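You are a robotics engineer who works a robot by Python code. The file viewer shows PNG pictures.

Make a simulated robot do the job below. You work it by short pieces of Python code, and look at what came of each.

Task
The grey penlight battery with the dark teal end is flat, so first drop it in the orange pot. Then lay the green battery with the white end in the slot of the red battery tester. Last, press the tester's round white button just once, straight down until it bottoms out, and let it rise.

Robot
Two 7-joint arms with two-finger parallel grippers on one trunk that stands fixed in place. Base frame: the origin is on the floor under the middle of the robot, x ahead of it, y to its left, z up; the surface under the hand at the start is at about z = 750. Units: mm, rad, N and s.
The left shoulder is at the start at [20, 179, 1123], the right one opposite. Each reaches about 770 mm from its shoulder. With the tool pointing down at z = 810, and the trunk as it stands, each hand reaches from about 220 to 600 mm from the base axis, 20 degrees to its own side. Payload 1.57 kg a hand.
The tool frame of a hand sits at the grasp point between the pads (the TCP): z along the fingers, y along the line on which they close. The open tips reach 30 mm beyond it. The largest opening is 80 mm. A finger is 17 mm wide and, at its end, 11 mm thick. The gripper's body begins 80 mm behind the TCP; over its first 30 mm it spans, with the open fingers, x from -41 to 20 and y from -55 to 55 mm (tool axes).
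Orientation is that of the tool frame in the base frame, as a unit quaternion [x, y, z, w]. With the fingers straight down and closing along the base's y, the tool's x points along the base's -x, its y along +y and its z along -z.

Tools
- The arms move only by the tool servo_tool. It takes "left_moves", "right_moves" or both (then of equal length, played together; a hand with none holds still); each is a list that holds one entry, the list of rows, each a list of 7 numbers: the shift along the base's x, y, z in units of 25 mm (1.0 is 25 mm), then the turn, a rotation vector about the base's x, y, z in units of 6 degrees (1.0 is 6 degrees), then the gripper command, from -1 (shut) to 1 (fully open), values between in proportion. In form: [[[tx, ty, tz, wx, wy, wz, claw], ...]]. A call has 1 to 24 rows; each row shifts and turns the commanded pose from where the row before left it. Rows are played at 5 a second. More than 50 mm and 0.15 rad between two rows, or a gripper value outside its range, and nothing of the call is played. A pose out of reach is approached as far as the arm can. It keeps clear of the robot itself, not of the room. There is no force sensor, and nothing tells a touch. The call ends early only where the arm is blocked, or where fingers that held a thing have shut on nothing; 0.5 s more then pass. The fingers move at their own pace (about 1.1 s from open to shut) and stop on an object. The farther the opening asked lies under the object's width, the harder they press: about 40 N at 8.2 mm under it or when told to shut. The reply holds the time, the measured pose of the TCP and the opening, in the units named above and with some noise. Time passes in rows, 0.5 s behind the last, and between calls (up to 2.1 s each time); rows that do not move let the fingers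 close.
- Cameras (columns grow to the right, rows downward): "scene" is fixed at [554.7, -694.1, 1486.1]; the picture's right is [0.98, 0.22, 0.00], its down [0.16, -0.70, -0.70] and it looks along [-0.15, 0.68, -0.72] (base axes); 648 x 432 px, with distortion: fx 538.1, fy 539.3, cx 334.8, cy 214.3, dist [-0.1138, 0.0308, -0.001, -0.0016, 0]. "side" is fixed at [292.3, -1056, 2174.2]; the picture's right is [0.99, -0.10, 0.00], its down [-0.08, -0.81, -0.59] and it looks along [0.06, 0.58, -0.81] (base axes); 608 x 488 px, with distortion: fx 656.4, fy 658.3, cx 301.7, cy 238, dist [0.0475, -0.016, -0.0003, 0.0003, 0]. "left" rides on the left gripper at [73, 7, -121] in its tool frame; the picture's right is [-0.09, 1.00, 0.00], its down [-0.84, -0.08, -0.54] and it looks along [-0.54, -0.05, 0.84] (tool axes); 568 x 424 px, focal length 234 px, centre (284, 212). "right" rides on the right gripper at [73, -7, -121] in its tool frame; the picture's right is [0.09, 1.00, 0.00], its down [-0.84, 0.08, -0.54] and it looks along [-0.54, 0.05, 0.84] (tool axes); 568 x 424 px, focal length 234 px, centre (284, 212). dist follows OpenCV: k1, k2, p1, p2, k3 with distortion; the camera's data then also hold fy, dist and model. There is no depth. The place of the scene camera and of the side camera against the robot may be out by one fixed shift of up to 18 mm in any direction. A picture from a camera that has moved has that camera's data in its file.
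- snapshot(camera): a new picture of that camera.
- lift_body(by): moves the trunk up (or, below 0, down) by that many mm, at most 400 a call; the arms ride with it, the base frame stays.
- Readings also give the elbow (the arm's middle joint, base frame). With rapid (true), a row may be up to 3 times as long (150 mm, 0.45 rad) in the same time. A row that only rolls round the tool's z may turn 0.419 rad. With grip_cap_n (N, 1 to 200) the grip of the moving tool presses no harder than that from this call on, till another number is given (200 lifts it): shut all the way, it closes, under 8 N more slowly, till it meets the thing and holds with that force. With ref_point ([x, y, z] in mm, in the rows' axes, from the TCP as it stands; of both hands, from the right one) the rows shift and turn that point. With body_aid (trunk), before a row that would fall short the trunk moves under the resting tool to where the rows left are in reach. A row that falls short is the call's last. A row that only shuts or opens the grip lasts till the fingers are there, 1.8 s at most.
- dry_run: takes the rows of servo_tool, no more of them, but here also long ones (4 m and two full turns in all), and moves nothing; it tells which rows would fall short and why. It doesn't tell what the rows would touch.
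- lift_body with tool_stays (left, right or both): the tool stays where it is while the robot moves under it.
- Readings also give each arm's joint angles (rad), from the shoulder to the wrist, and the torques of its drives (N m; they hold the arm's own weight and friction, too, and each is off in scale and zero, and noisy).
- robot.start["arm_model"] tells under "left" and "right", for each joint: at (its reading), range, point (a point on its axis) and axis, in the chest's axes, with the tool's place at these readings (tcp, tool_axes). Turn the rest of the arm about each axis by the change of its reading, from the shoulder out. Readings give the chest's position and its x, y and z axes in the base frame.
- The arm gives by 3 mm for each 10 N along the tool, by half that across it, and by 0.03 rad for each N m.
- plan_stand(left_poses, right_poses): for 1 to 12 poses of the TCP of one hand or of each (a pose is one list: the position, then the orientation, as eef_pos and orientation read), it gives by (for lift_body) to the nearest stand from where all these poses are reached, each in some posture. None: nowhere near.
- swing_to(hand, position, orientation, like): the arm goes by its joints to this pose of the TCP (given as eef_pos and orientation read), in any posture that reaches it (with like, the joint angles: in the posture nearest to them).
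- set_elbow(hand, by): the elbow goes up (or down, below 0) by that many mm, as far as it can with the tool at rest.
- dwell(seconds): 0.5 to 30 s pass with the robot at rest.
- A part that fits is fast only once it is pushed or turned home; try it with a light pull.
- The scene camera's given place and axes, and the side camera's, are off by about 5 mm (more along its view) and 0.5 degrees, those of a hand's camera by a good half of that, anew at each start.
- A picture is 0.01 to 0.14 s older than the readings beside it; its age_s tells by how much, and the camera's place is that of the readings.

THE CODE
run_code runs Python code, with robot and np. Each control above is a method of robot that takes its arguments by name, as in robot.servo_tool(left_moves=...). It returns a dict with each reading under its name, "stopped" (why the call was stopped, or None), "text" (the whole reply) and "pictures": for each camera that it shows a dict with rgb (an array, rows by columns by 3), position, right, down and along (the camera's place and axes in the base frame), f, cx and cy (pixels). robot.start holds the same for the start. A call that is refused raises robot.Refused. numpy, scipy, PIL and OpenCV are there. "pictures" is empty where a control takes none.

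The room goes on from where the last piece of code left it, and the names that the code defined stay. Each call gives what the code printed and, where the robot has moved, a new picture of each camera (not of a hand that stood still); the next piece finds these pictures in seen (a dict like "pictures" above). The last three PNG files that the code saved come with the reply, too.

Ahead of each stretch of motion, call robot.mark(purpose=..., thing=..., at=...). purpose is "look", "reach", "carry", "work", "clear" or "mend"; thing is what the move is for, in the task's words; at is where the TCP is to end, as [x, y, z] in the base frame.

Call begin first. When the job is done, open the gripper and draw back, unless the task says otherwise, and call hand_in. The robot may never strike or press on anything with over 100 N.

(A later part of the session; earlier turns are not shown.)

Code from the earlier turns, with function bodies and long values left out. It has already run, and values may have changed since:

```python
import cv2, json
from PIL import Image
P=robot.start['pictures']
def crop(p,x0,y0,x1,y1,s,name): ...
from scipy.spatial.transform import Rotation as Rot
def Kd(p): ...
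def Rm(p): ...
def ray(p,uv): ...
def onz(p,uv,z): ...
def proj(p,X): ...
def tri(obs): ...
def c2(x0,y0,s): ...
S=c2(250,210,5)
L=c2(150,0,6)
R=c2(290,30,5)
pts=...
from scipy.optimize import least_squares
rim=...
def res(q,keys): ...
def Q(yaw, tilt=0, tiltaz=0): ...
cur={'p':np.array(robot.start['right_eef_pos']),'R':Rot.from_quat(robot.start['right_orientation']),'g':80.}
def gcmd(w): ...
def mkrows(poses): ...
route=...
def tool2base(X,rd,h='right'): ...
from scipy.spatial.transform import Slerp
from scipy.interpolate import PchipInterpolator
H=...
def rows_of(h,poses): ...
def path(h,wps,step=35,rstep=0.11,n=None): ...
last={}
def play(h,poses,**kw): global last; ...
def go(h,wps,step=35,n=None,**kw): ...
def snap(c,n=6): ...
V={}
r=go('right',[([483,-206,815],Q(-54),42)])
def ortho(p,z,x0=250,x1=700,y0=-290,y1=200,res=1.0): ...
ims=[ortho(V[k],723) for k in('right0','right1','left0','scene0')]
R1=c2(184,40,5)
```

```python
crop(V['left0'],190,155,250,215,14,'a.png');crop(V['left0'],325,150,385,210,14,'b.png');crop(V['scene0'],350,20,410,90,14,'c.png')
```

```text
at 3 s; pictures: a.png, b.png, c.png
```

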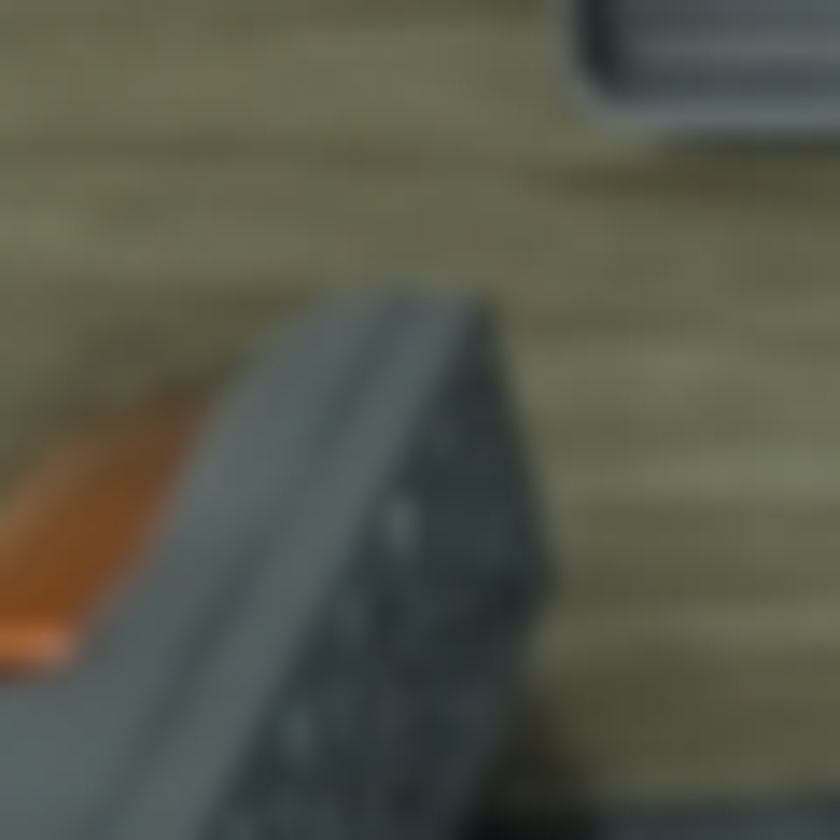

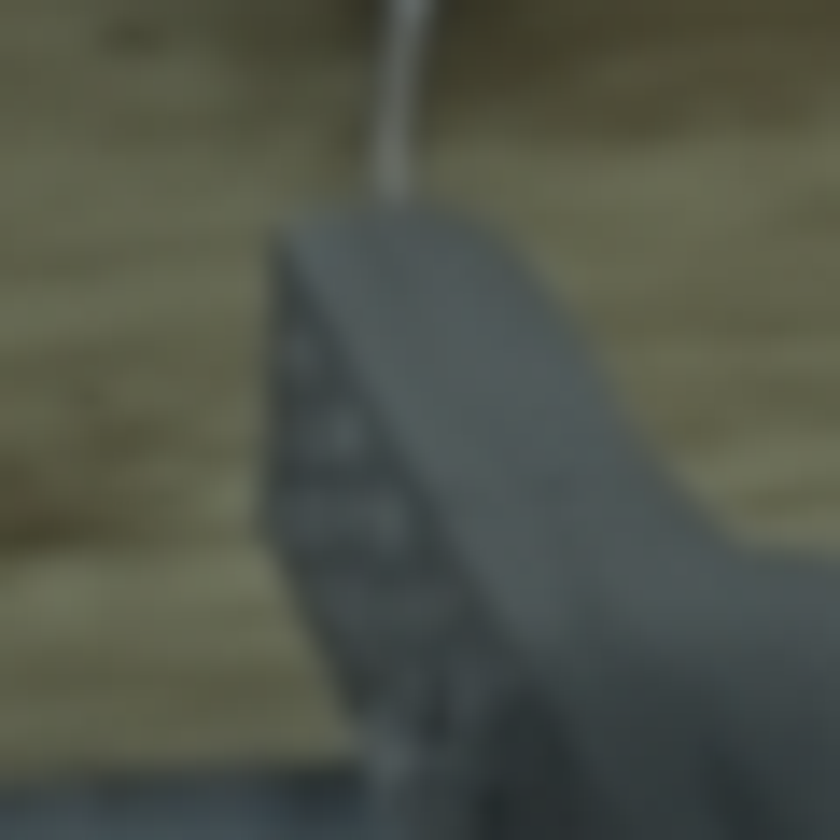

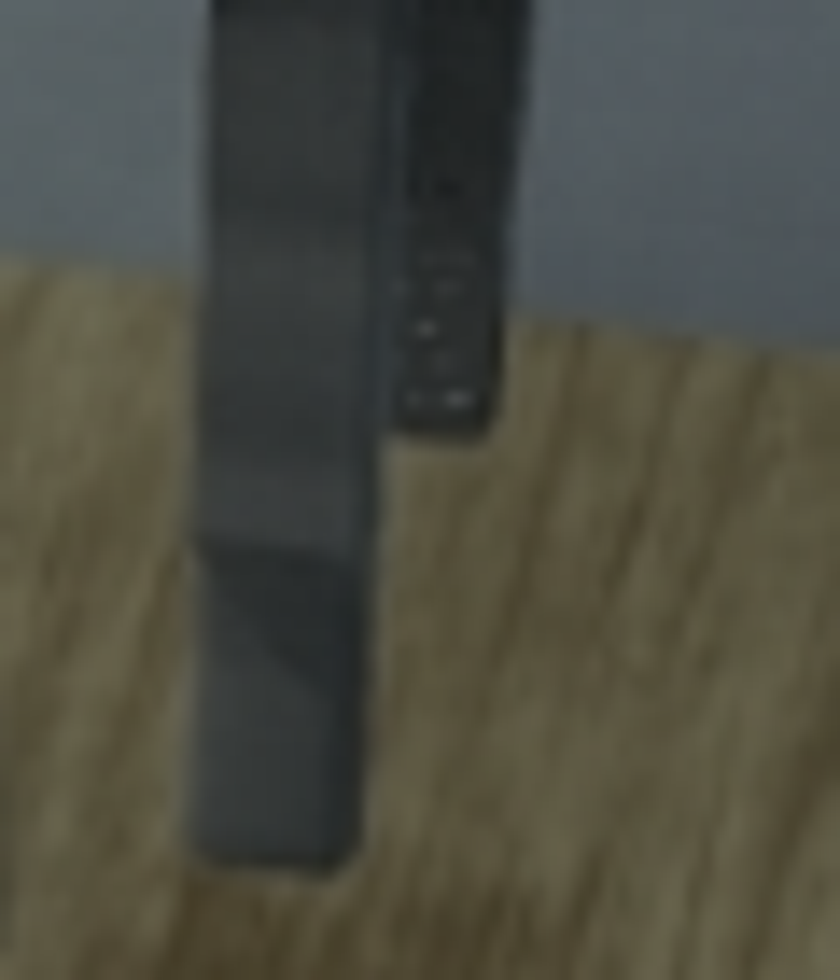

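```python
from scipy.ndimage import gaussian_filter, map_coordinates
# states: tool poses per hand & index
ST={'left0':(np.array(robot.start['left_eef_pos']),Rot.from_quat(robot.start['left_orientation']),80.3),
    'right0':(np.array(robot.start['right_eef_pos']),Rot.from_quat(robot.start['right_orientation']),80.0),
    'right1':(np.array(r['right_eef_pos']),Rot.from_quat(r['right_orientation']),42.1)}
for k,(p,Rr,w) in ST.items():
    print(k,np.round(Rr.inv().apply(V[k]['position']-p),2).tolist(),np.round((Rr.inv()*Rot.from_matrix(Rm(V[k]).T)).as_rotvec(),4).tolist())
def camof(k): return k.rstrip('0123456789')
CAL={c:np.zeros(6) for c in('left','right','scene')};DST={};ZT=723.
def corr(k,cal=None,dst=None,p=None):
    cal=CAL if cal is None else cal;dst=DST if dst is None else dst
    p=dict(V[k] if p is None else p);e=cal[camof(k)];M=Rm(p)
    pos=p['position']+M.T@e[:3];M2=(M.T@Rot.from_rotvec(e[3:]).as_matrix())
    if k in dst:
        d=dst[k];Rd=Rot.from_rotvec(d[3:]).as_matrix();pos=ST[k][0]+d[:3]+Rd@(pos-ST[k][0]);M2=Rd@M2
    p['position']=pos;p['right'],p['down'],p['along']=M2.T
    return p
X0,X1,Y0,Y1=235,695,-275,200
def feat(k,sig):
    o=ortho(corr(k),ZT,X0,X1,Y0,Y1);s=o.sum(-1)+1e-3
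    ob=cv2.GaussianBlur(o,(0,0),1.0)+1e-3
    m=(ob[...,0]/ob[...,1]>0.9)&(ob[...,0]/ob[...,1]<1.25)&(ob[...,2]/ob[...,1]<0.91)&(s>60)
    m=cv2.erode(m.astype(np.uint8),np.ones((9,9)))>0
    g=np.log(np.maximum(s,1));mf=m.astype(float)
    f=gaussian_filter(g*mf,sig)/(gaussian_filter(mf,sig)+1e-6)-gaussian_filter(g*mf,5)/(gaussian_filter(mf,5)+1e-6)
    return f,m
def match(ka,kb,sa=1.2,sb=1.2,hw=16,st=16,srch=9,th=0.8):
    fa,ma=feat(ka,sa);fb,mb=feat(kb,sb);out=[];ca,cb=corr(ka),corr(kb)
    for i in range(hw+srch,fa.shape[0]-hw-srch,st):
        for j in range(hw+srch,fa.shape[1]-hw-srch,st):
            sl=np.s_[i-hw:i+hw+1,j-hw:j+hw+1]
            if ma[sl].mean()<.99 or mb[sl].mean()<.99: continue
            T=fa[sl].astype(np.float32)
            c=cv2.matchTemplate(fb[i-hw-srch:i+hw+srch+1,j-hw-srch:j+hw+srch+1].astype(np.float32),T,cv2.TM_CCOEFF_NORMED)
            a,b=np.unravel_index(c.argmax(),c.shape)
            if c[a,b]<th or min(a,b)<1 or max(a,b)>=2*srch: continue
            g=np.array([c[a,b+1]-c[a,b-1],c[a+1,b]-c[a-1,b]])/2
            hxy=(c[a+1,b+1]+c[a-1,b-1]-c[a+1,b-1]-c[a-1,b+1])/4
            Hh=-np.array([[c[a,b+1]+c[a,b-1]-2*c[a,b],hxy],[hxy,c[a+1,b]+c[a-1,b]-2*c[a,b]]],float)
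            if np.linalg.eigvalsh(Hh)[0]<=1e-4: continue
            d=np.linalg.solve(Hh,g)+[b-srch,a-srch]
            C=np.linalg.inv(Hh)*(1-c[a,b])*0.1+np.eye(2)*0.15**2
            C=C*np.array([[1,-1],[-1,1]])
            A=np.array([X0+j,Y1-i,ZT]);B=A+[d[0],-d[1],0]
            out.append((proj(ca,A)[0],proj(cb,B)[0],np.linalg.cholesky(np.linalg.inv(C)).T))
    def nrm(k,uv):
        K,d=Kd(V[k]);x=cv2.undistortPoints(np.array(uv)[:,None,:],K,d)[:,0];return np.c_[x,np.ones(len(x))]
    print(ka,kb,len(out))
    if not out: return None
    return (ka,kb,nrm(ka,[o[0] for o in out]),nrm(kb,[o[1] for o in out]),np.array([o[2] for o in out]))
A14=c2(190,155,14);B14=c2(330,165,14);C14=c2(325,150,14);S1=c2(315,260,12);S0=c2(235,130,10);S00=c2(350,20,14)
# (view,state,sx,sy,uv)
FO=[('right0','right0',1,-1,A14(548,228)),('right0','right0',-1,-1,A14(566,525)),('right0','right0',1,1,B14(255,240)),('right0','right0',-1,1,B14(183,515)),
('right1','right1',1,-1,R1(363,673)),('right1','right1',1,1,R1(685,701)),('right1','right1',-1,1,R1(667,805)),
('scene0','right1',-1,-1,S1(350,562)),('scene0','right1',-1,1,S1(657,460)),('scene0','right1',1,1,S1(603,368)),
('scene0','right0',1,1,S0(456,347)),('scene0','right0',-1,1,S0(602,365)),
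('left0','left0',1,-1,A14(492,285)),('left0','left0',-1,-1,A14(558,585)),('left0','left0',1,1,C14(268,220)),('left0','left0',-1,1,C14(255,530)),
('scene0','left0',-1,1,S00(490,445))]
def BA(M):
    global CAL,DST,ZT,FG
    cams=['left','right','scene'];sts=list(ST)
    def unpack(x):
        cal={c:x[6*i:6*i+6] for i,c in enumerate(cams)};dst={s:x[22+6*i:28+6*i] for i,s in enumerate(sts)}
        return cal,dst,x[18],x[19:22]
    def f(x):
        cal,dst,z,fg=unpack(x);cs={}
        def C(k):
            if k not in cs: cs[k]=corr(k,cal,dst)
            return cs[k]
        out=[]
        def gz(k,n):
            p=C(k);d=n@np.array([p['right'],p['down'],p['along']]);return (p['position']+d*((z-p['position'][2])/d[:,2])[:,None])[:,:2]
        for ka,kb,na,nb,W in M:
            e=np.einsum('nij,nj->ni',W,gz(ka,na)-gz(kb,nb)).ravel()/1.5
            out.append(np.sign(e)*np.sqrt(2*np.log1p(e*e/2)))
        for v,s,sx,sy,uv in FO:
            p,Rr,w=ST[s];d=dst[s]
            X=p+d[:3]+(Rot.from_rotvec(d[3:])*Rr).apply([sx*fg[0],sy*(w/2+fg[1]),fg[2]])
            out.append((proj(C(v),X)[0]-uv)/0.6)
        for c in cams: out.append(cal[c]/(np.array([2,2,3,.005,.005,.005]) if c!='scene' else np.array([10,10,12,.009,.009,.009])))
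        for s in sts: out.append(dst[s]/np.array([.4,.4,.4,.0015,.0015,.0015]))
        out.append((fg-[8.3,0.3,30])/[.7,.7,.7])
        return np.concatenate(out)
    x0=np.r_[np.concatenate([CAL[c] for c in cams]),ZT,8.3,.3,30,np.concatenate([DST.get(s,np.zeros(6)) for s in sts])]
    s=least_squares(f,x0,x_scale='jac');CAL,DST,ZT,FG=unpack(s.x)
    sd=np.sqrt(np.diag(np.linalg.inv(s.jac.T@s.jac)))
    print('ZT',round(ZT,2),'+-',round(sd[18],2),'fg',FG,'rms',np.sqrt(np.mean(s.fun**2)))
    for c in cams: print(c,CAL[c][:3],np.degrees(CAL[c][3:]).round(2).tolist())
    for c in sts: print(c,DST[c][:3],np.degrees(DST[c][3:]).round(2).tolist())
    n=sum(2*len(m[2]) for m in M);print('finger res px',s.fun[n:n+2*len(FO)]*.6)
pairs=[('scene0','right0',1.8,1),('scene0','left0',1.6,1),('scene0','right1',1,1.3),('right0','right1',1,2),('left0','right1',1,1.8),('left0','right0',1,1)]
for it in range(2):
    M=[m for m in (match(*p) for p in pairs) if m];BA(M)
a=onz(corr('right1'),R1(538,472),ZT+7.2);b=onz(corr('right1'),R1(507,742),ZT+7.2);print(a,b,np.linalg.norm(a-b),(a+b)/2,np.degrees(np.arctan2(*(b-a)[[1,0]])))
```

```text
left0 [72.96, 6.7, -120.55] [-0.4316, -0.4716, 1.6123]
right0 [73.3, -6.9, -122.2] [-0.4629, -0.4238, 1.4352]
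right1 [73.01, -6.13, -119.82] [-0.4613, -0.4234, 1.4356]
scene0 right0 276
scene0 left0 255
scene0 right1 51
right0 right1 47
left0 right1 66
left0 right0 228
ZT 719.94 +- 0.84 fg [ 8.2  1.  29.8] rms 0.3627295481415473
left [-0.   2.3  0.6] [0.01, -0.06, -0.35]
right [-2.4 -2.5  1.9] [0.04, -0.05, -0.04]
scene [ 5.5  7.  -0.8] [0.33, -0.12, -0.37]
left0 [0.1 0.5 0. ] [-0.01, 0.01, 0.03]
right0 [-0.2  0.2 -0.4] [0.03, -0.02, -0.01]
right1 [ 0.1 -0.7  0.4] [-0.01, 0.02, 0.01]
finger res px [ 0.6 -0.1  0.1  0.   0.1 -0.8 -0.1 -0.1 -0.4  0.1 -0.1  0.  -0.5  0.
 -0.2  0.  -0.1 -0.5 -0.1 -0.6  0.3 -0.4  0.3 -0.  -0.4  0.2 -0.1 -0.5
 -0.   0.3 -0.3 -0.1  0.1  0.1]
scene0 right0 288
scene0 left0 248
scene0 right1 51
right0 right1 48
left0 right1 69
left0 right0 226
ZT 719.9 +- 0.84 fg [ 8.2  1.1 29.9] rms 0.33452127026939726
left [-0.   2.3  0.6] [0.03, -0.05, -0.35]
right [-2.4 -2.5  1.9] [0.02, -0.05, -0.05]
scene [ 5.5  7.1 -1. ] [0.33, -0.12, -0.38]
left0 [0.1 0.5 0.1] [-0.01, 0.01, 0.04]
right0 [-0.2  0.2 -0.4] [0.03, -0.0, -0.01]
right1 [ 0.1 -0.7  0.4] [-0.03, 0.02, 0.01]
finger res px [ 0.6 -0.1  0.1  0.   0.1 -0.8 -0.1 -0.1 -0.3  0.1 -0.   0.  -0.4  0.1
 -0.2  0.  -0.1 -0.5 -0.1 -0.6  0.3 -0.4  0.3  0.  -0.4  0.2 -0.1 -0.5
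 -0.   0.3 -0.3 -0.1  0.1  0.1]
[ 470.6 -186.7  727.1] [ 500.6 -229.1  727.1] 51.894628301363795 [ 485.6 -207.9  727.1] -54.656810422482216
at 3 s; pictures: none, as the robot has not moved
```

```python
robot.mark(purpose='reach',thing='grey penlight battery with the dark teal end',at=[485.6,-207.9,752.5])
ps=path('right',[([485.6,-207.9,752.5],Q(-54.6),32)],step=18)
ps.append((ps[-1][0],ps[-1][1],0))
r=play('right',ps,grip_cap_n=20)
def keep(h,i,r):
    V[f'{h}{i}']=snap(h);ST[f'{h}{i}']=(np.array(r[h+'_eef_pos']),Rot.from_quat(r[h+'_orientation']),r[h+'_gripper_width'])
    k=f'{h}{i}';print(k,'cam in tool',ST[k][1].inv().apply(V[k]['position']-ST[k][0]))
keep('right',2,r);V['scene2']=snap('scene')
crop(V['right2'],204,100,364,260,5,'a.png');crop(V['scene2'],315,270,395,355,10,'b.png')
def res2(q):
    return np.concatenate([[np.linalg.norm(onz(corr(k),u,q[2])[:2]-q[:2])-q[3] for u in us] for k,us in [('scene0',rim['scene']),('right0',rim['right']),('right1',[(403,299),(430,285),(470,278),(500,287),(507,302),(497,322),(470,337)])]])
s=least_squares(res2,[650,-200,820,45]);print('pot',s.x,np.abs(s.fun).max())
```

```text
6 rows; stopped None pos [484.3, -206.8, 751.6] aim [ 485.6 -207.9  752.5] q [0.458, 0.889, 0.001, 0.0] w 13.5 tq [13.14, 0.69, 4.86, -0.89, 0.08, -0.05, -0.03]
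right2 cam in tool [  70.8   -5.5 -120.9]
pot [ 657.2 -198.8  810.5   46.7] 2.3038983201634267
at 6 s; pictures: scene, right, side, a.png, b.png
```

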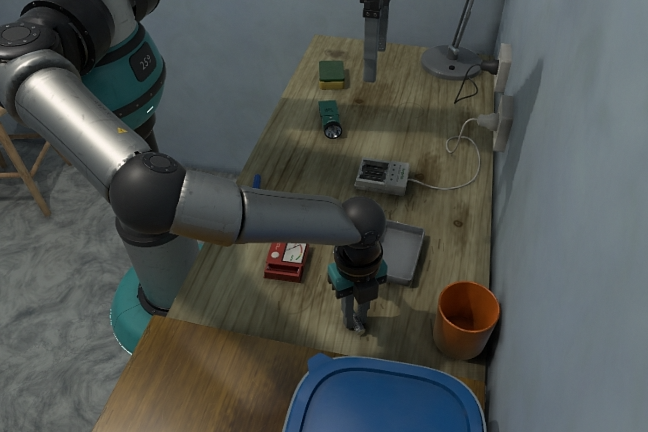

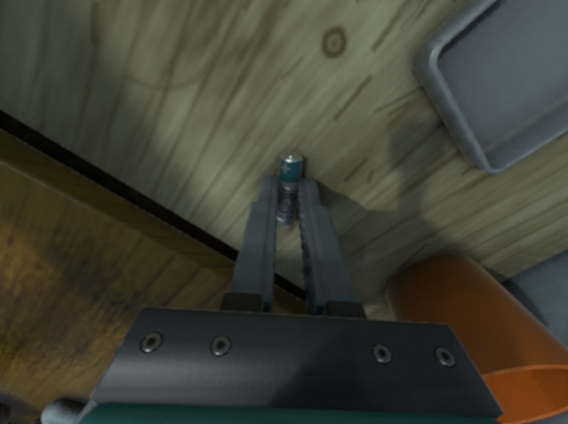

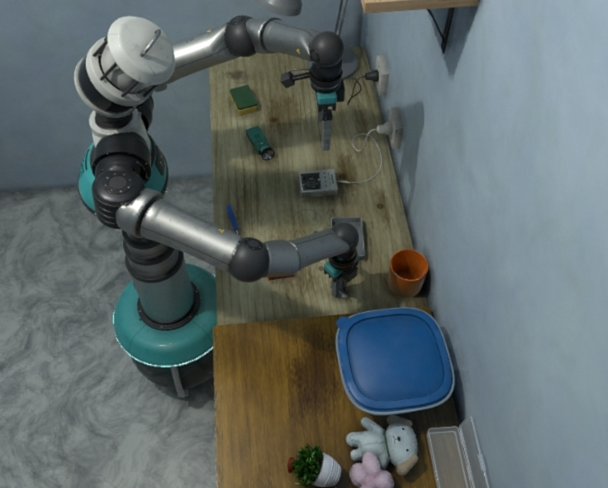

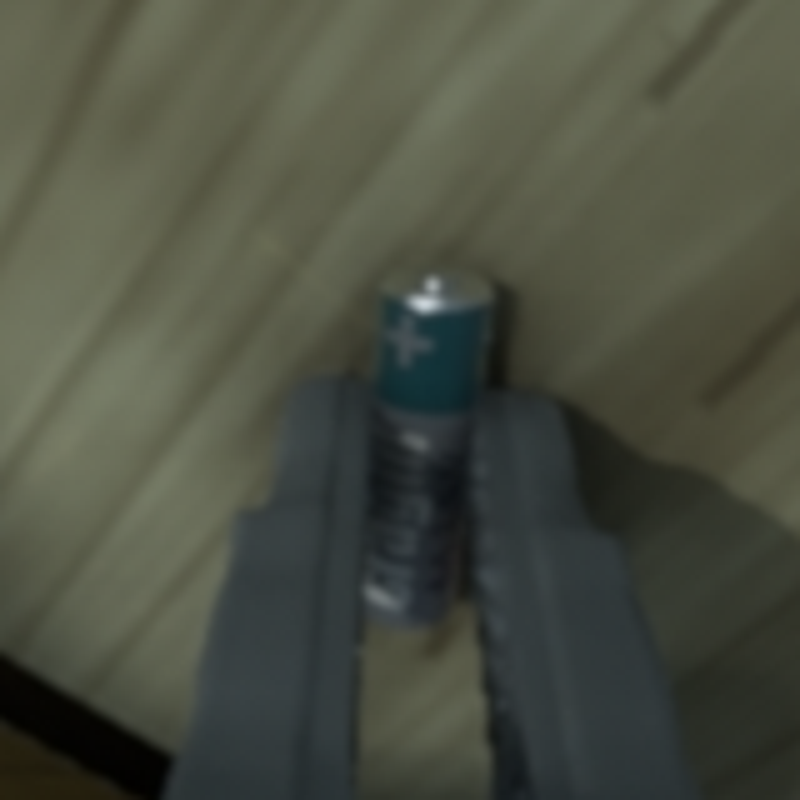

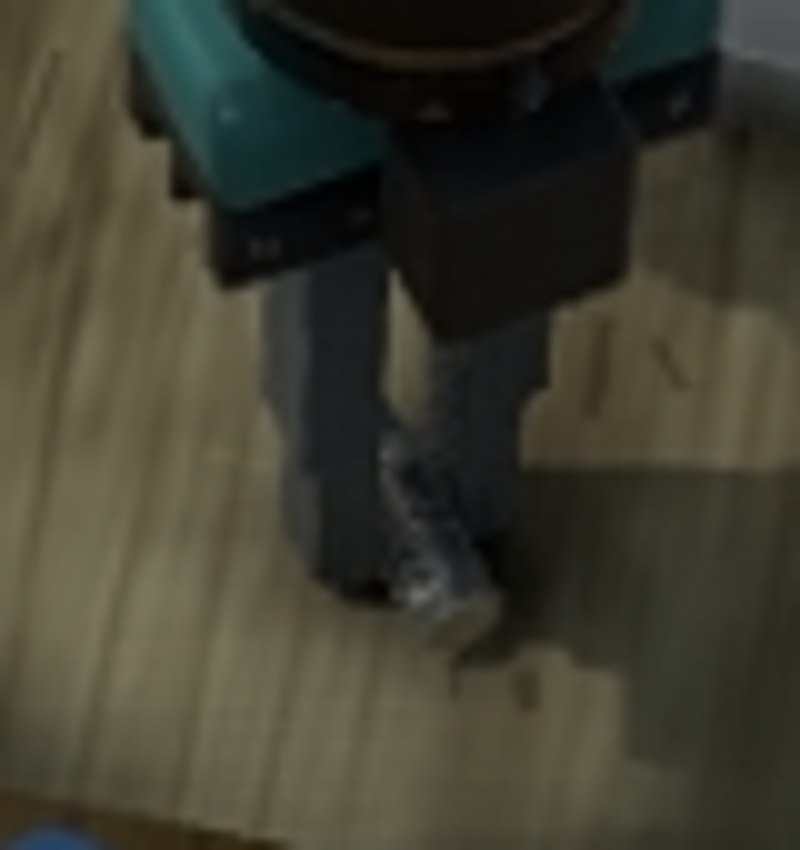

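```python
wps=[([492,-207,805],Q(-54.6,3),0),([545,-204,865],Q(-50,14),0),([610,-200,874],Q(-44,25),0),([637,-199,850],Q(-42,28),0),([643,-199,815],Q(-42,28),0)]
ps=path('right',wps,step=30)
d=robot.dry_run(right_moves=[rows_of('right',ps)]);print(d['text'])
if 'short' not in d['text'] or 'no row' in d['text']:
    robot.mark(purpose='carry',thing='grey penlight battery with the dark teal end',at=[643,-199,815])
    r=play('right',ps);keep('right',3,r)
    crop(snap('scene'),400,230,530,370,6,'a.png')
```

```text
every row is in reach
12 rows; stopped None pos [643.2, -197.8, 815.0] aim [ 643. -199.  815.] q [0.349, 0.906, 0.084, 0.225] w 13.5 tq [15.19, 0.01, 4.05, -1.38, -0.07, -0.39, -0.02]
right3 cam in tool [  72.9   -8.5 -121.1]
at 9 s; pictures: scene, right, side, a.png
```

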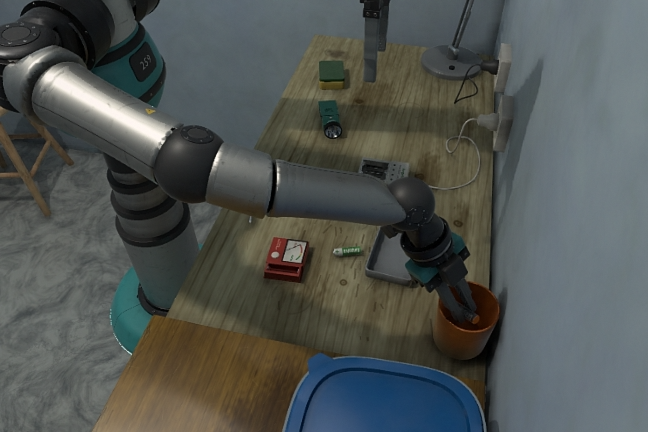

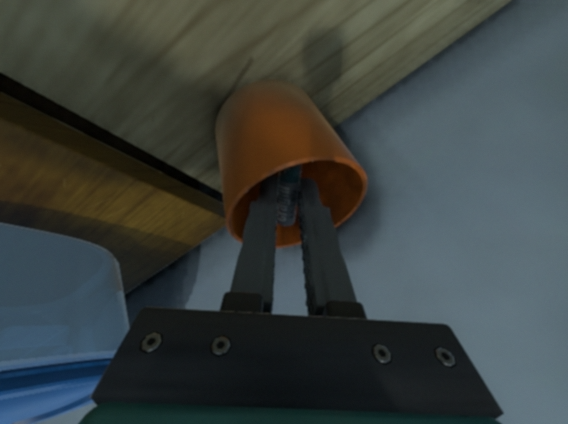

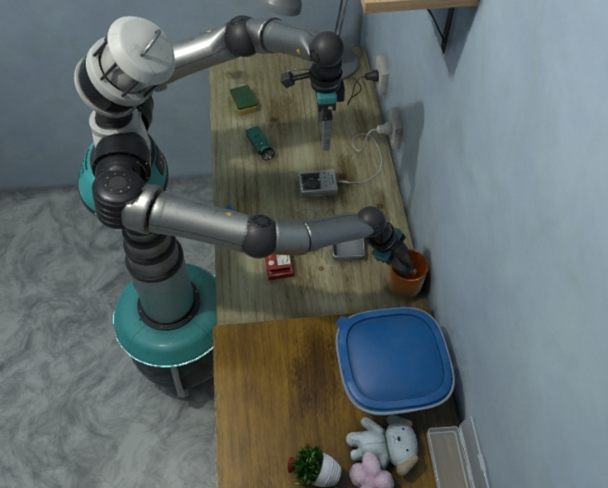

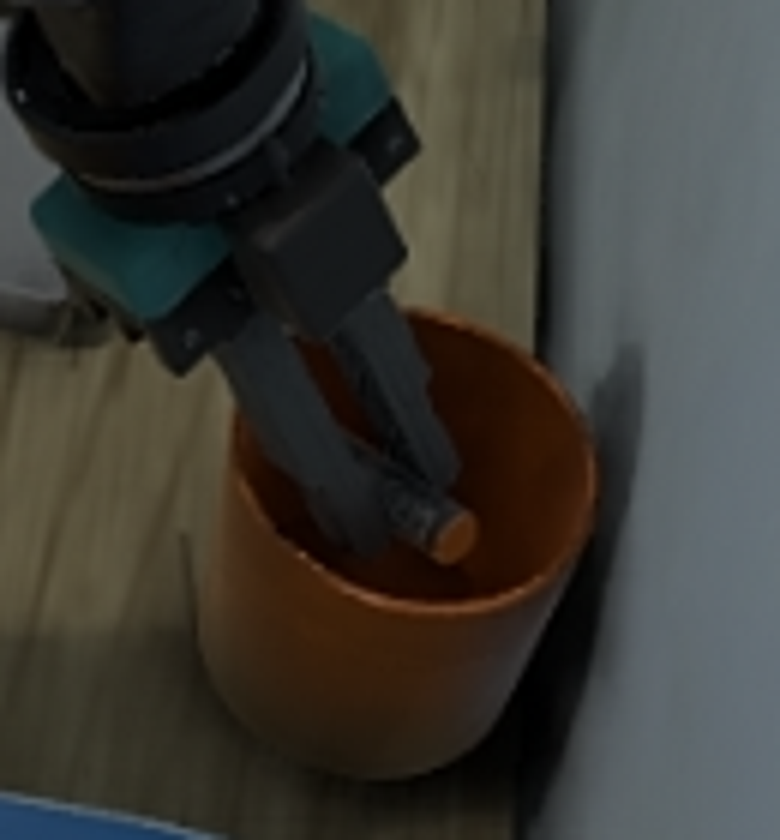

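```python
park=([555,-285,985],Q(-25,12),23)
rr=[([625,-199,870],Q(-42,28),23),park]+[park]*6
l0=(H['left']['p'],H['left']['R'],80)
ll=[l0,l0,([440,-61,815],Q(18),40),([440,-61,754],Q(18),40),([440,-61,810],Q(18),40),([340,-137,810],Q(4),40),([340,-137,765],Q(4),40),([317,-110,770],Q(4),40)]
print(robot.dry_run(right_moves=[rows_of('right',rr)],left_moves=[rows_of('left',ll)])['text'])
print(last['text'])
```

```text
every row is in reach
clock: 8.6
left_eef_pos: [461.8, 8.7, 1102.6]
left_orientation: [0.0, 1.0, 0.0, 0.001]
left_gripper_width: 80.3
left_joint angles: [1.852, 0.161, -1.335, 1.075, -1.449, 1.944, -2.171]
left_joint torques: [13.03, -0.87, 5.37, -1.26, -0.05, 0.18, -0.28]
left_elbow: [297.7, 198.9, 1213.7]
right_eef_pos: [643.2, -197.8, 815.0]
right_orientation: [0.349, 0.906, 0.084, 0.225]
right_gripper_width: 13.5
right_joint angles: [1.424, 0.401, -1.801, 0.785, -1.703, 0.831, -1.899]
right_joint torques: [15.19, 0.01, 4.05, -1.38, -0.07, -0.39, -0.02]
right_elbow: [294.1, -266.8, 1075.8]
right joints allow a turn about the tool's z of: [4.887, -1.047]
trunk travel left (down, up): [-176.0, 394.0]
chest position: [0.2, -0.6, 1124.4]
chest axes: [[1.0, 0.0, 0.0001], [0.0, 1.0, 0.0], [-0.0001, 0.0, 1.0]]
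at 9 s; pictures: scene, side
```

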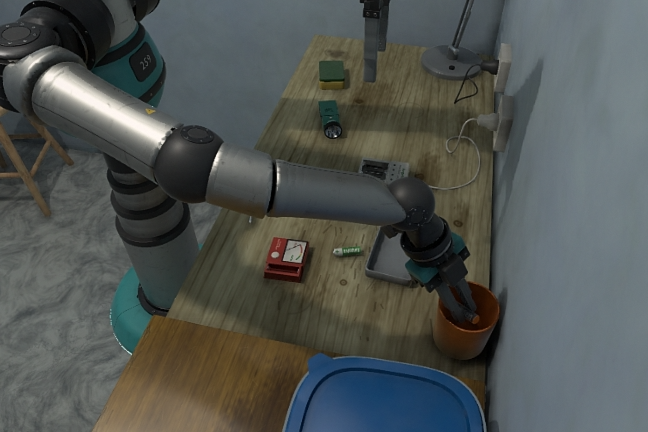

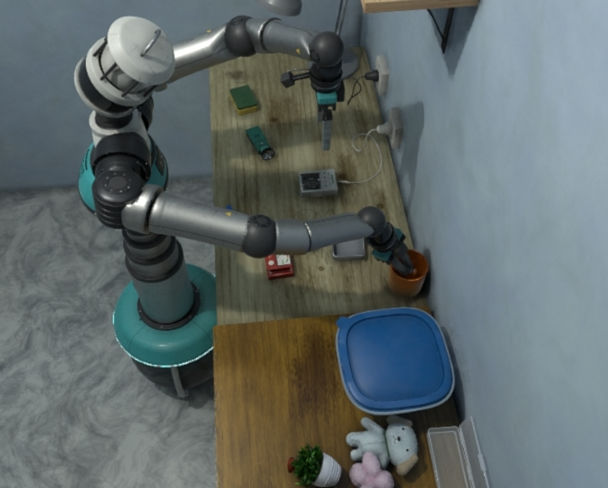

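```python
robot.mark(purpose='clear',thing='grey penlight battery with the dark teal end',at=[555,-285,985])
g0=H['right']['g'];H['right']['g']=23
ps=[(H['right']['p'],H['right']['R'],23)]*2+path('right',[([624,-199,868],Q(-42,28),23),([555,-285,985],Q(-25,12),80)],step=32)
H['right']['g']=g0
r=play('right',ps);keep('right',4,r)
V['scene4']=snap('scene',12);V['side4']=snap('side',12)
def cropb(p,x0,y0,x1,y1,s,name,gam=0.65):
    q=dict(p);q['rgb']=255*(np.asarray(p['rgb'],float)/255)**gam;crop(q,x0,y0,x1,y1,s,name)
cropb(V['scene4'],420,270,510,365,9,'a.png');cropb(V['side4'],375,240,440,305,12,'b.png')
u=proj(corr('right4'),[657,-199,770])[0].astype(int);cropb(V['right4'],u[0]-60,u[1]-60,u[0]+60,u[1]+60,7,'c.png')
for k,(s_,l_,r_) in pts.items():
    print(k,*tri([(corr('scene0'),S(*s_)),(corr('left0'),L(*l_)),(corr('right0'),R(*r_))]))
```

```text
11 rows; stopped None pos [556.0, -284.2, 986.3] aim [ 555. -285.  985.] q [0.217, 0.971, 0.024, 0.102] w 79.8 tq [13.27, -1.45, 5.05, -1.39, 0.01, -0.16, 0.03]
right4 cam in tool [  73.9   -8.4 -121.2]
knot [ 448.2 -130.2  720. ] [0.2, 0.2, 0.2]
button [ 318.5 -112.9  740.7] [0.2, 0.0, 0.2]
green+ [416.7 -71.7 728.1] [0.3, 0.4, 0.5]
green- [466.  -55.6 727.6] [0.6, 0.3, 0.6]
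grey+ [ 470.6 -187.8  731. ] [0.8, 0.4, 0.4]
grey- [ 500.5 -229.   726. ] [0.8, 0.6, 1.1]
test_xn_yp [302.4 -70.2 736.7] [0.3, 0.1, 0.3]
disp_xp_yn [ 371.2 -121.   742. ] [0.9, 0.8, 0.4]
disp_xn_yn [ 335.6 -123.2  738.8] [0.3, 0.7, 0.4]
disp_xn_yp [331.7 -72.5 739.5] [0.5, 0.5, 0.1]
disp_xp_yp [366.6 -69.9 740.7] [0.7, 0.2, 0.6]
test_xn_yn [ 310.7 -153.6  737. ] [1.8, 0.8, 2.4]
at 11 s; pictures: scene, right, side, a.png, b.png, c.png
```

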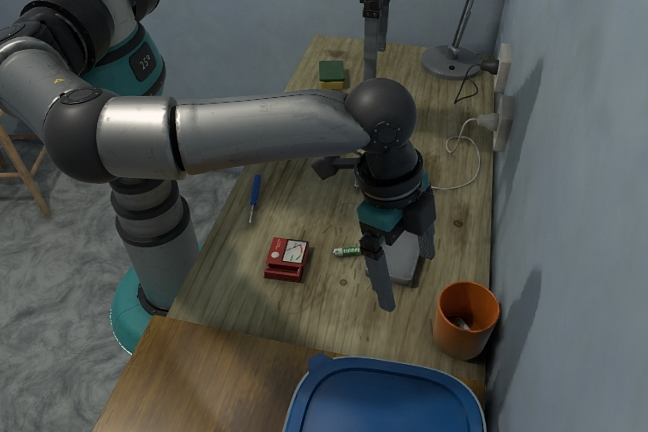

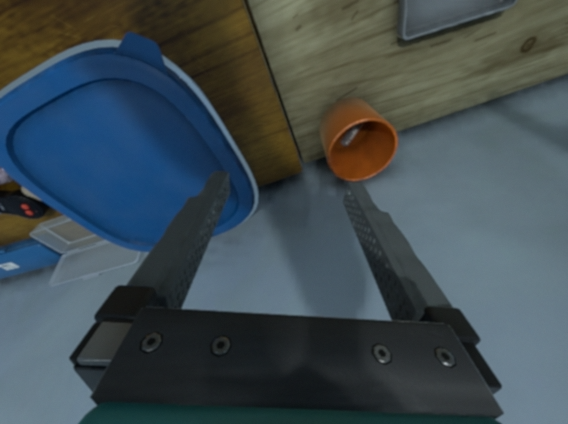

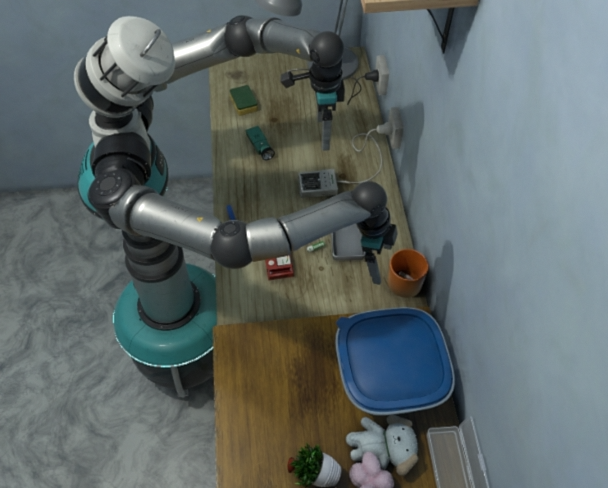

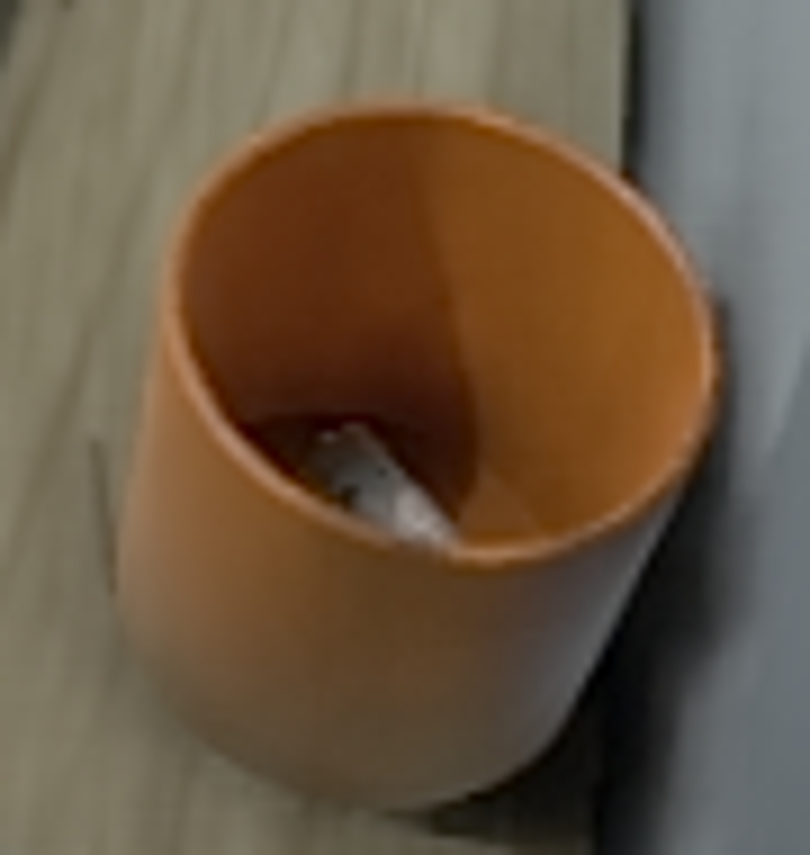

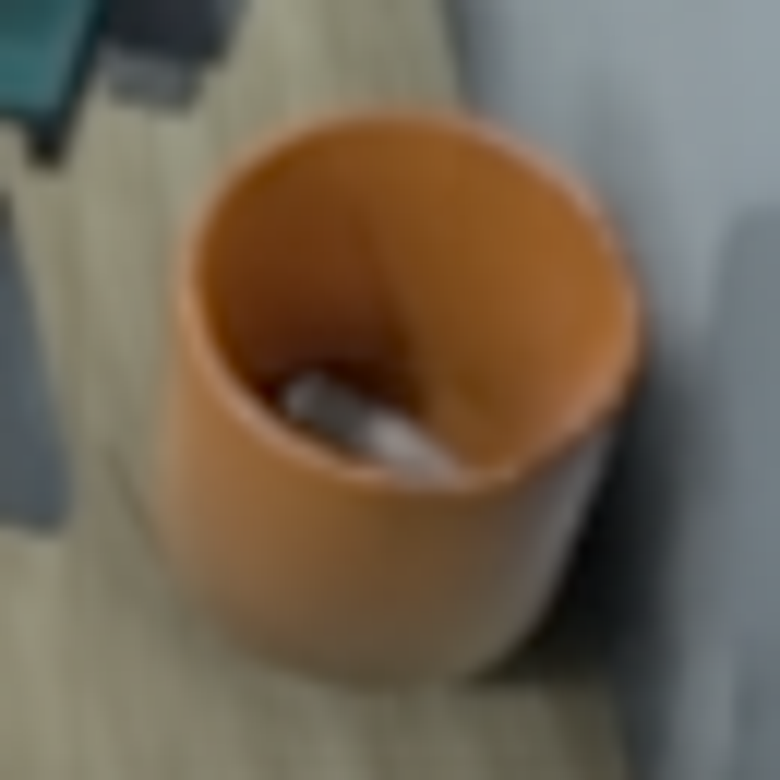

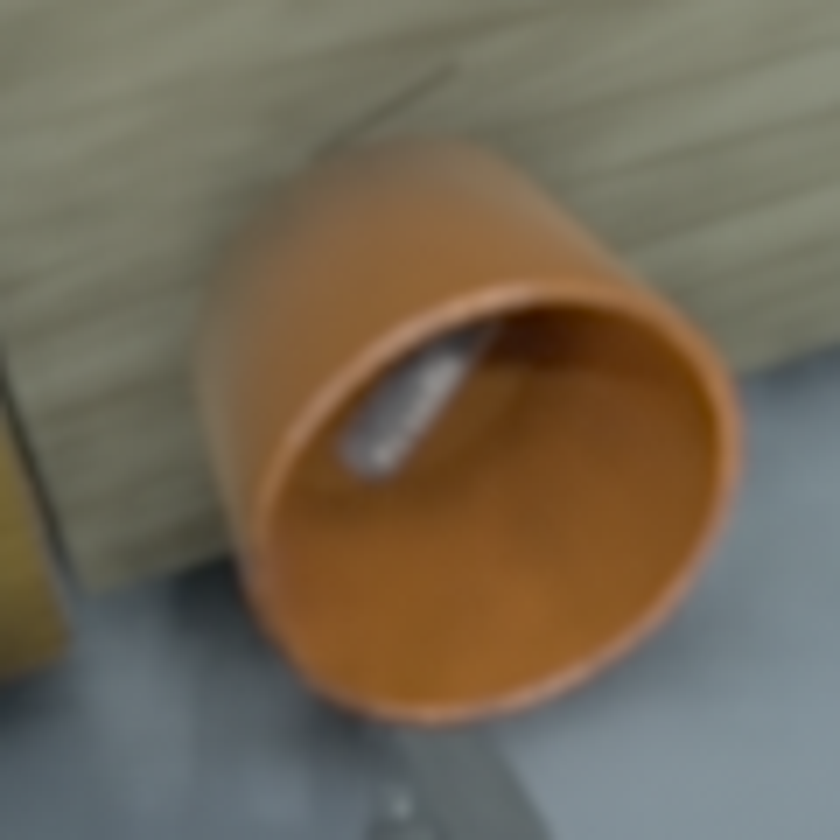

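```python
cropb(V['scene4'],258,232,316,286,18,'a.png',0.5)
cropb(V['left0'],172,0,244,66,14,'b.png',0.6)
cropb(V['right0'],366,46,430,100,16,'c.png',0.55)
```

```text
at 11 s; pictures: a.png, b.png, c.png
```

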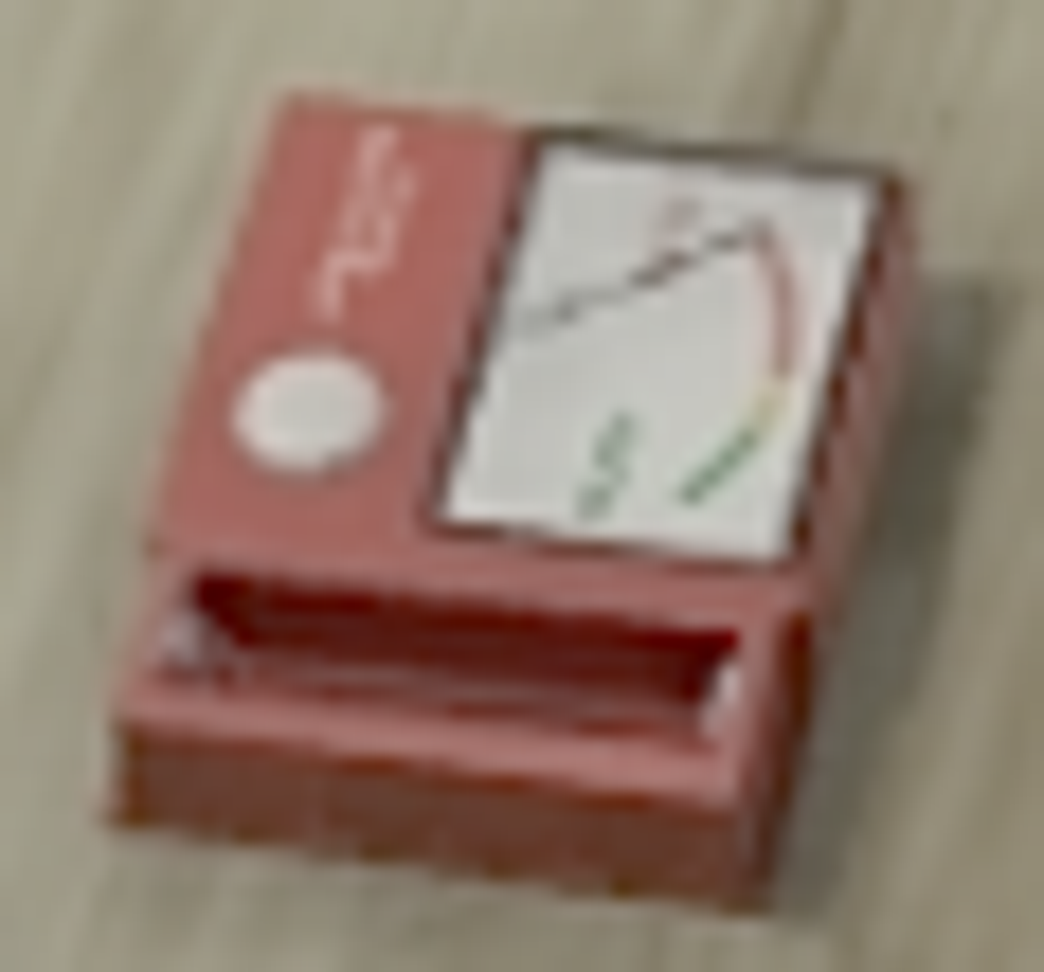

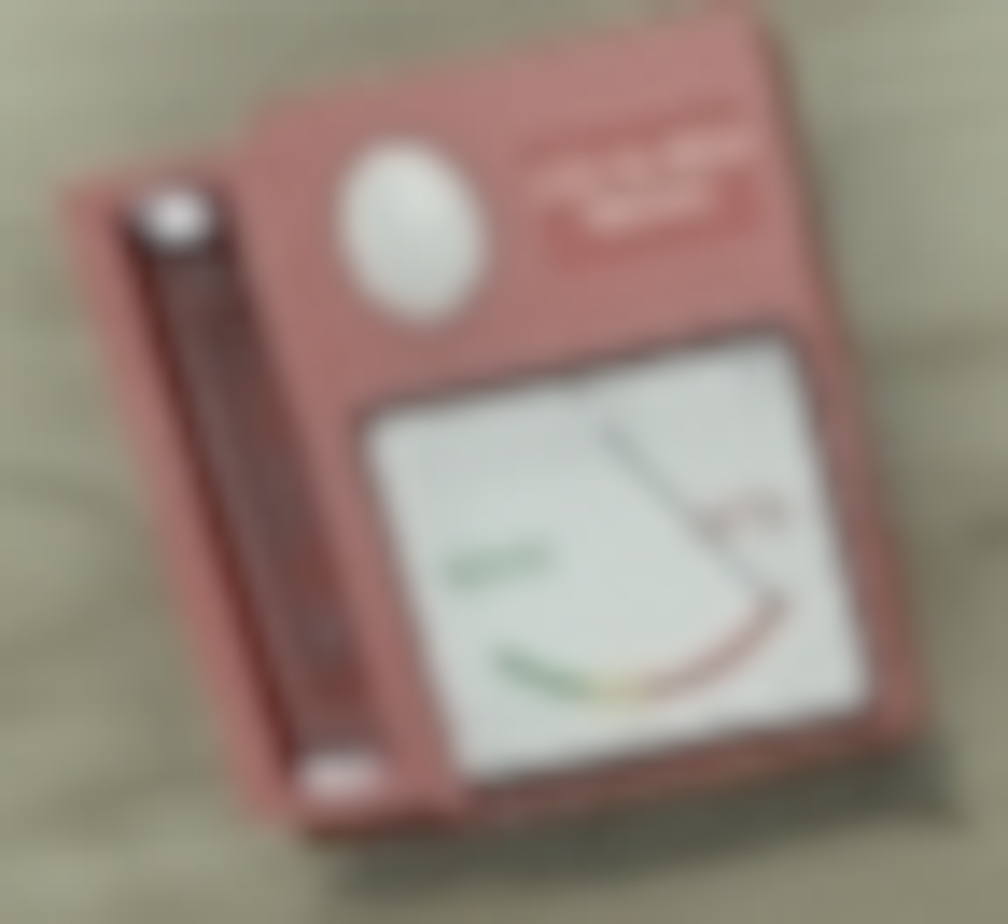

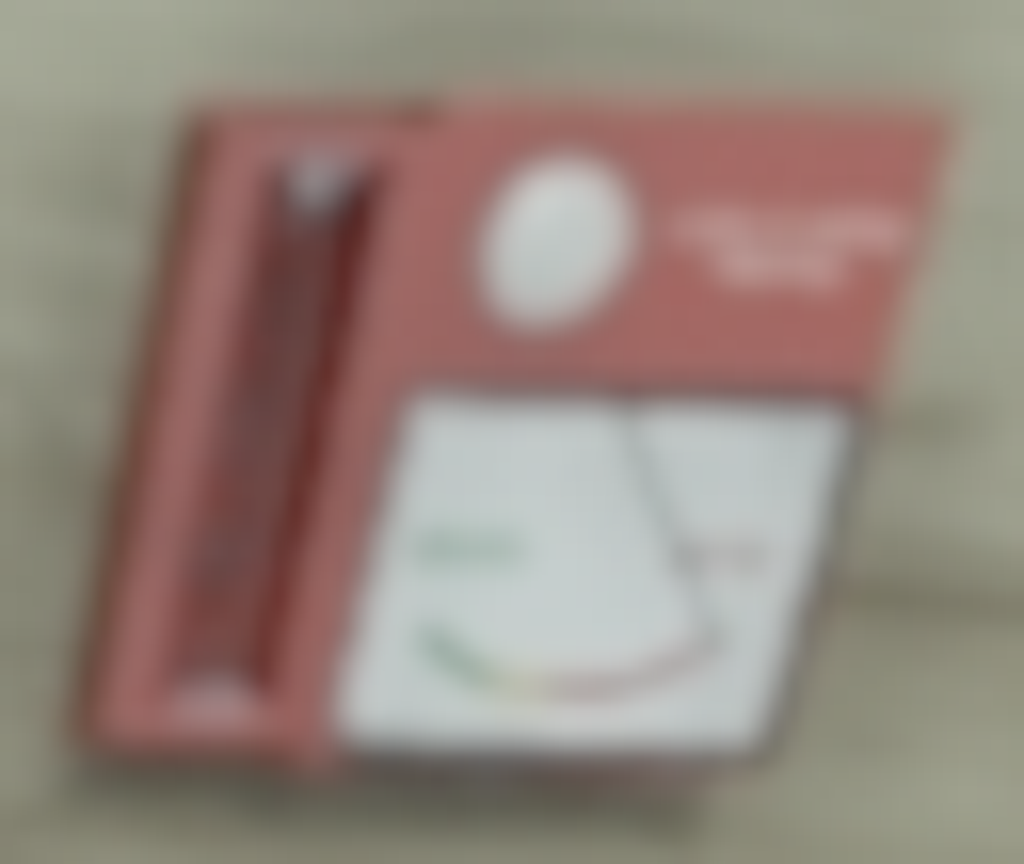

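```python
Sa=c2(258,232,18);La=c2(172,0,14);Ra=c2(366,46,16)
cs,cl,cr=corr('scene4'),corr('left0'),corr('right0')
for k,(s_,l_,r_) in {'in xn yp':((192,568),(222,183),(388,160)),'in xp yp':((745,630),(395,780),(266,712)),'in xn yn':((160,680),(108,208),(270,160)),'in xp yn':((718,755),(285,800),(158,712)),'out xp yn':((738,800),(248,832),(90,748)),'out xn yn':((112,718),(55,185),(207,108))}.items():
    X,e=tri([(cs,Sa(*s_)),(cl,La(*l_)),(cr,Ra(*r_))]);print(k,X,e)
print(onz(cs,Sa(108,826),ZT),onz(cs,Sa(735,910),ZT))
robot.mark(purpose='reach',thing='green battery with the white end',at=[441.5,-63.6,753.5])
r=go('left',[([441.5,-63.6,795],Q(18),36)])
keep('left',5,r);V['scene5']=snap('scene')
cropb(V['left5'],194,80,374,260,6,'a.png',0.8);cropb(V['scene5'],310,190,390,270,12,'b.png')
```

```text
in xn yp [ 312.8 -133.8  739. ] [0.3, 0.3, 0.2]
in xp yp [ 368.9 -129.8  739.8] [0.4, 0.6, 0.6]
in xn yn [ 313.9 -147.4  738.7] [0.3, 0.5, 0.3]
in xp yn [ 369.9 -143.7  739. ] [0.4, 0.4, 0.7]
out xp yn [ 373.6 -149.7  739.3] [0.3, 0.5, 0.8]
out xn yn [ 310.5 -153.8  737.5] [1.3, 0.5, 1.7]
[ 308.6 -152.4  719.9] [ 371.9 -148.2  719.9]
12 rows; stopped None pos [442.2, -63.1, 794.4] aim [441.5 -63.6 795. ] q [-0.154, 0.988, 0.002, -0.002] w 35.7 tq [12.87, -2.76, 5.86, -0.73, 0.0, 0.24, -0.22]
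left5 cam in tool [  72.9    5.9 -121.6]
at 14 s; pictures: scene, left, side, a.png, b.png
```

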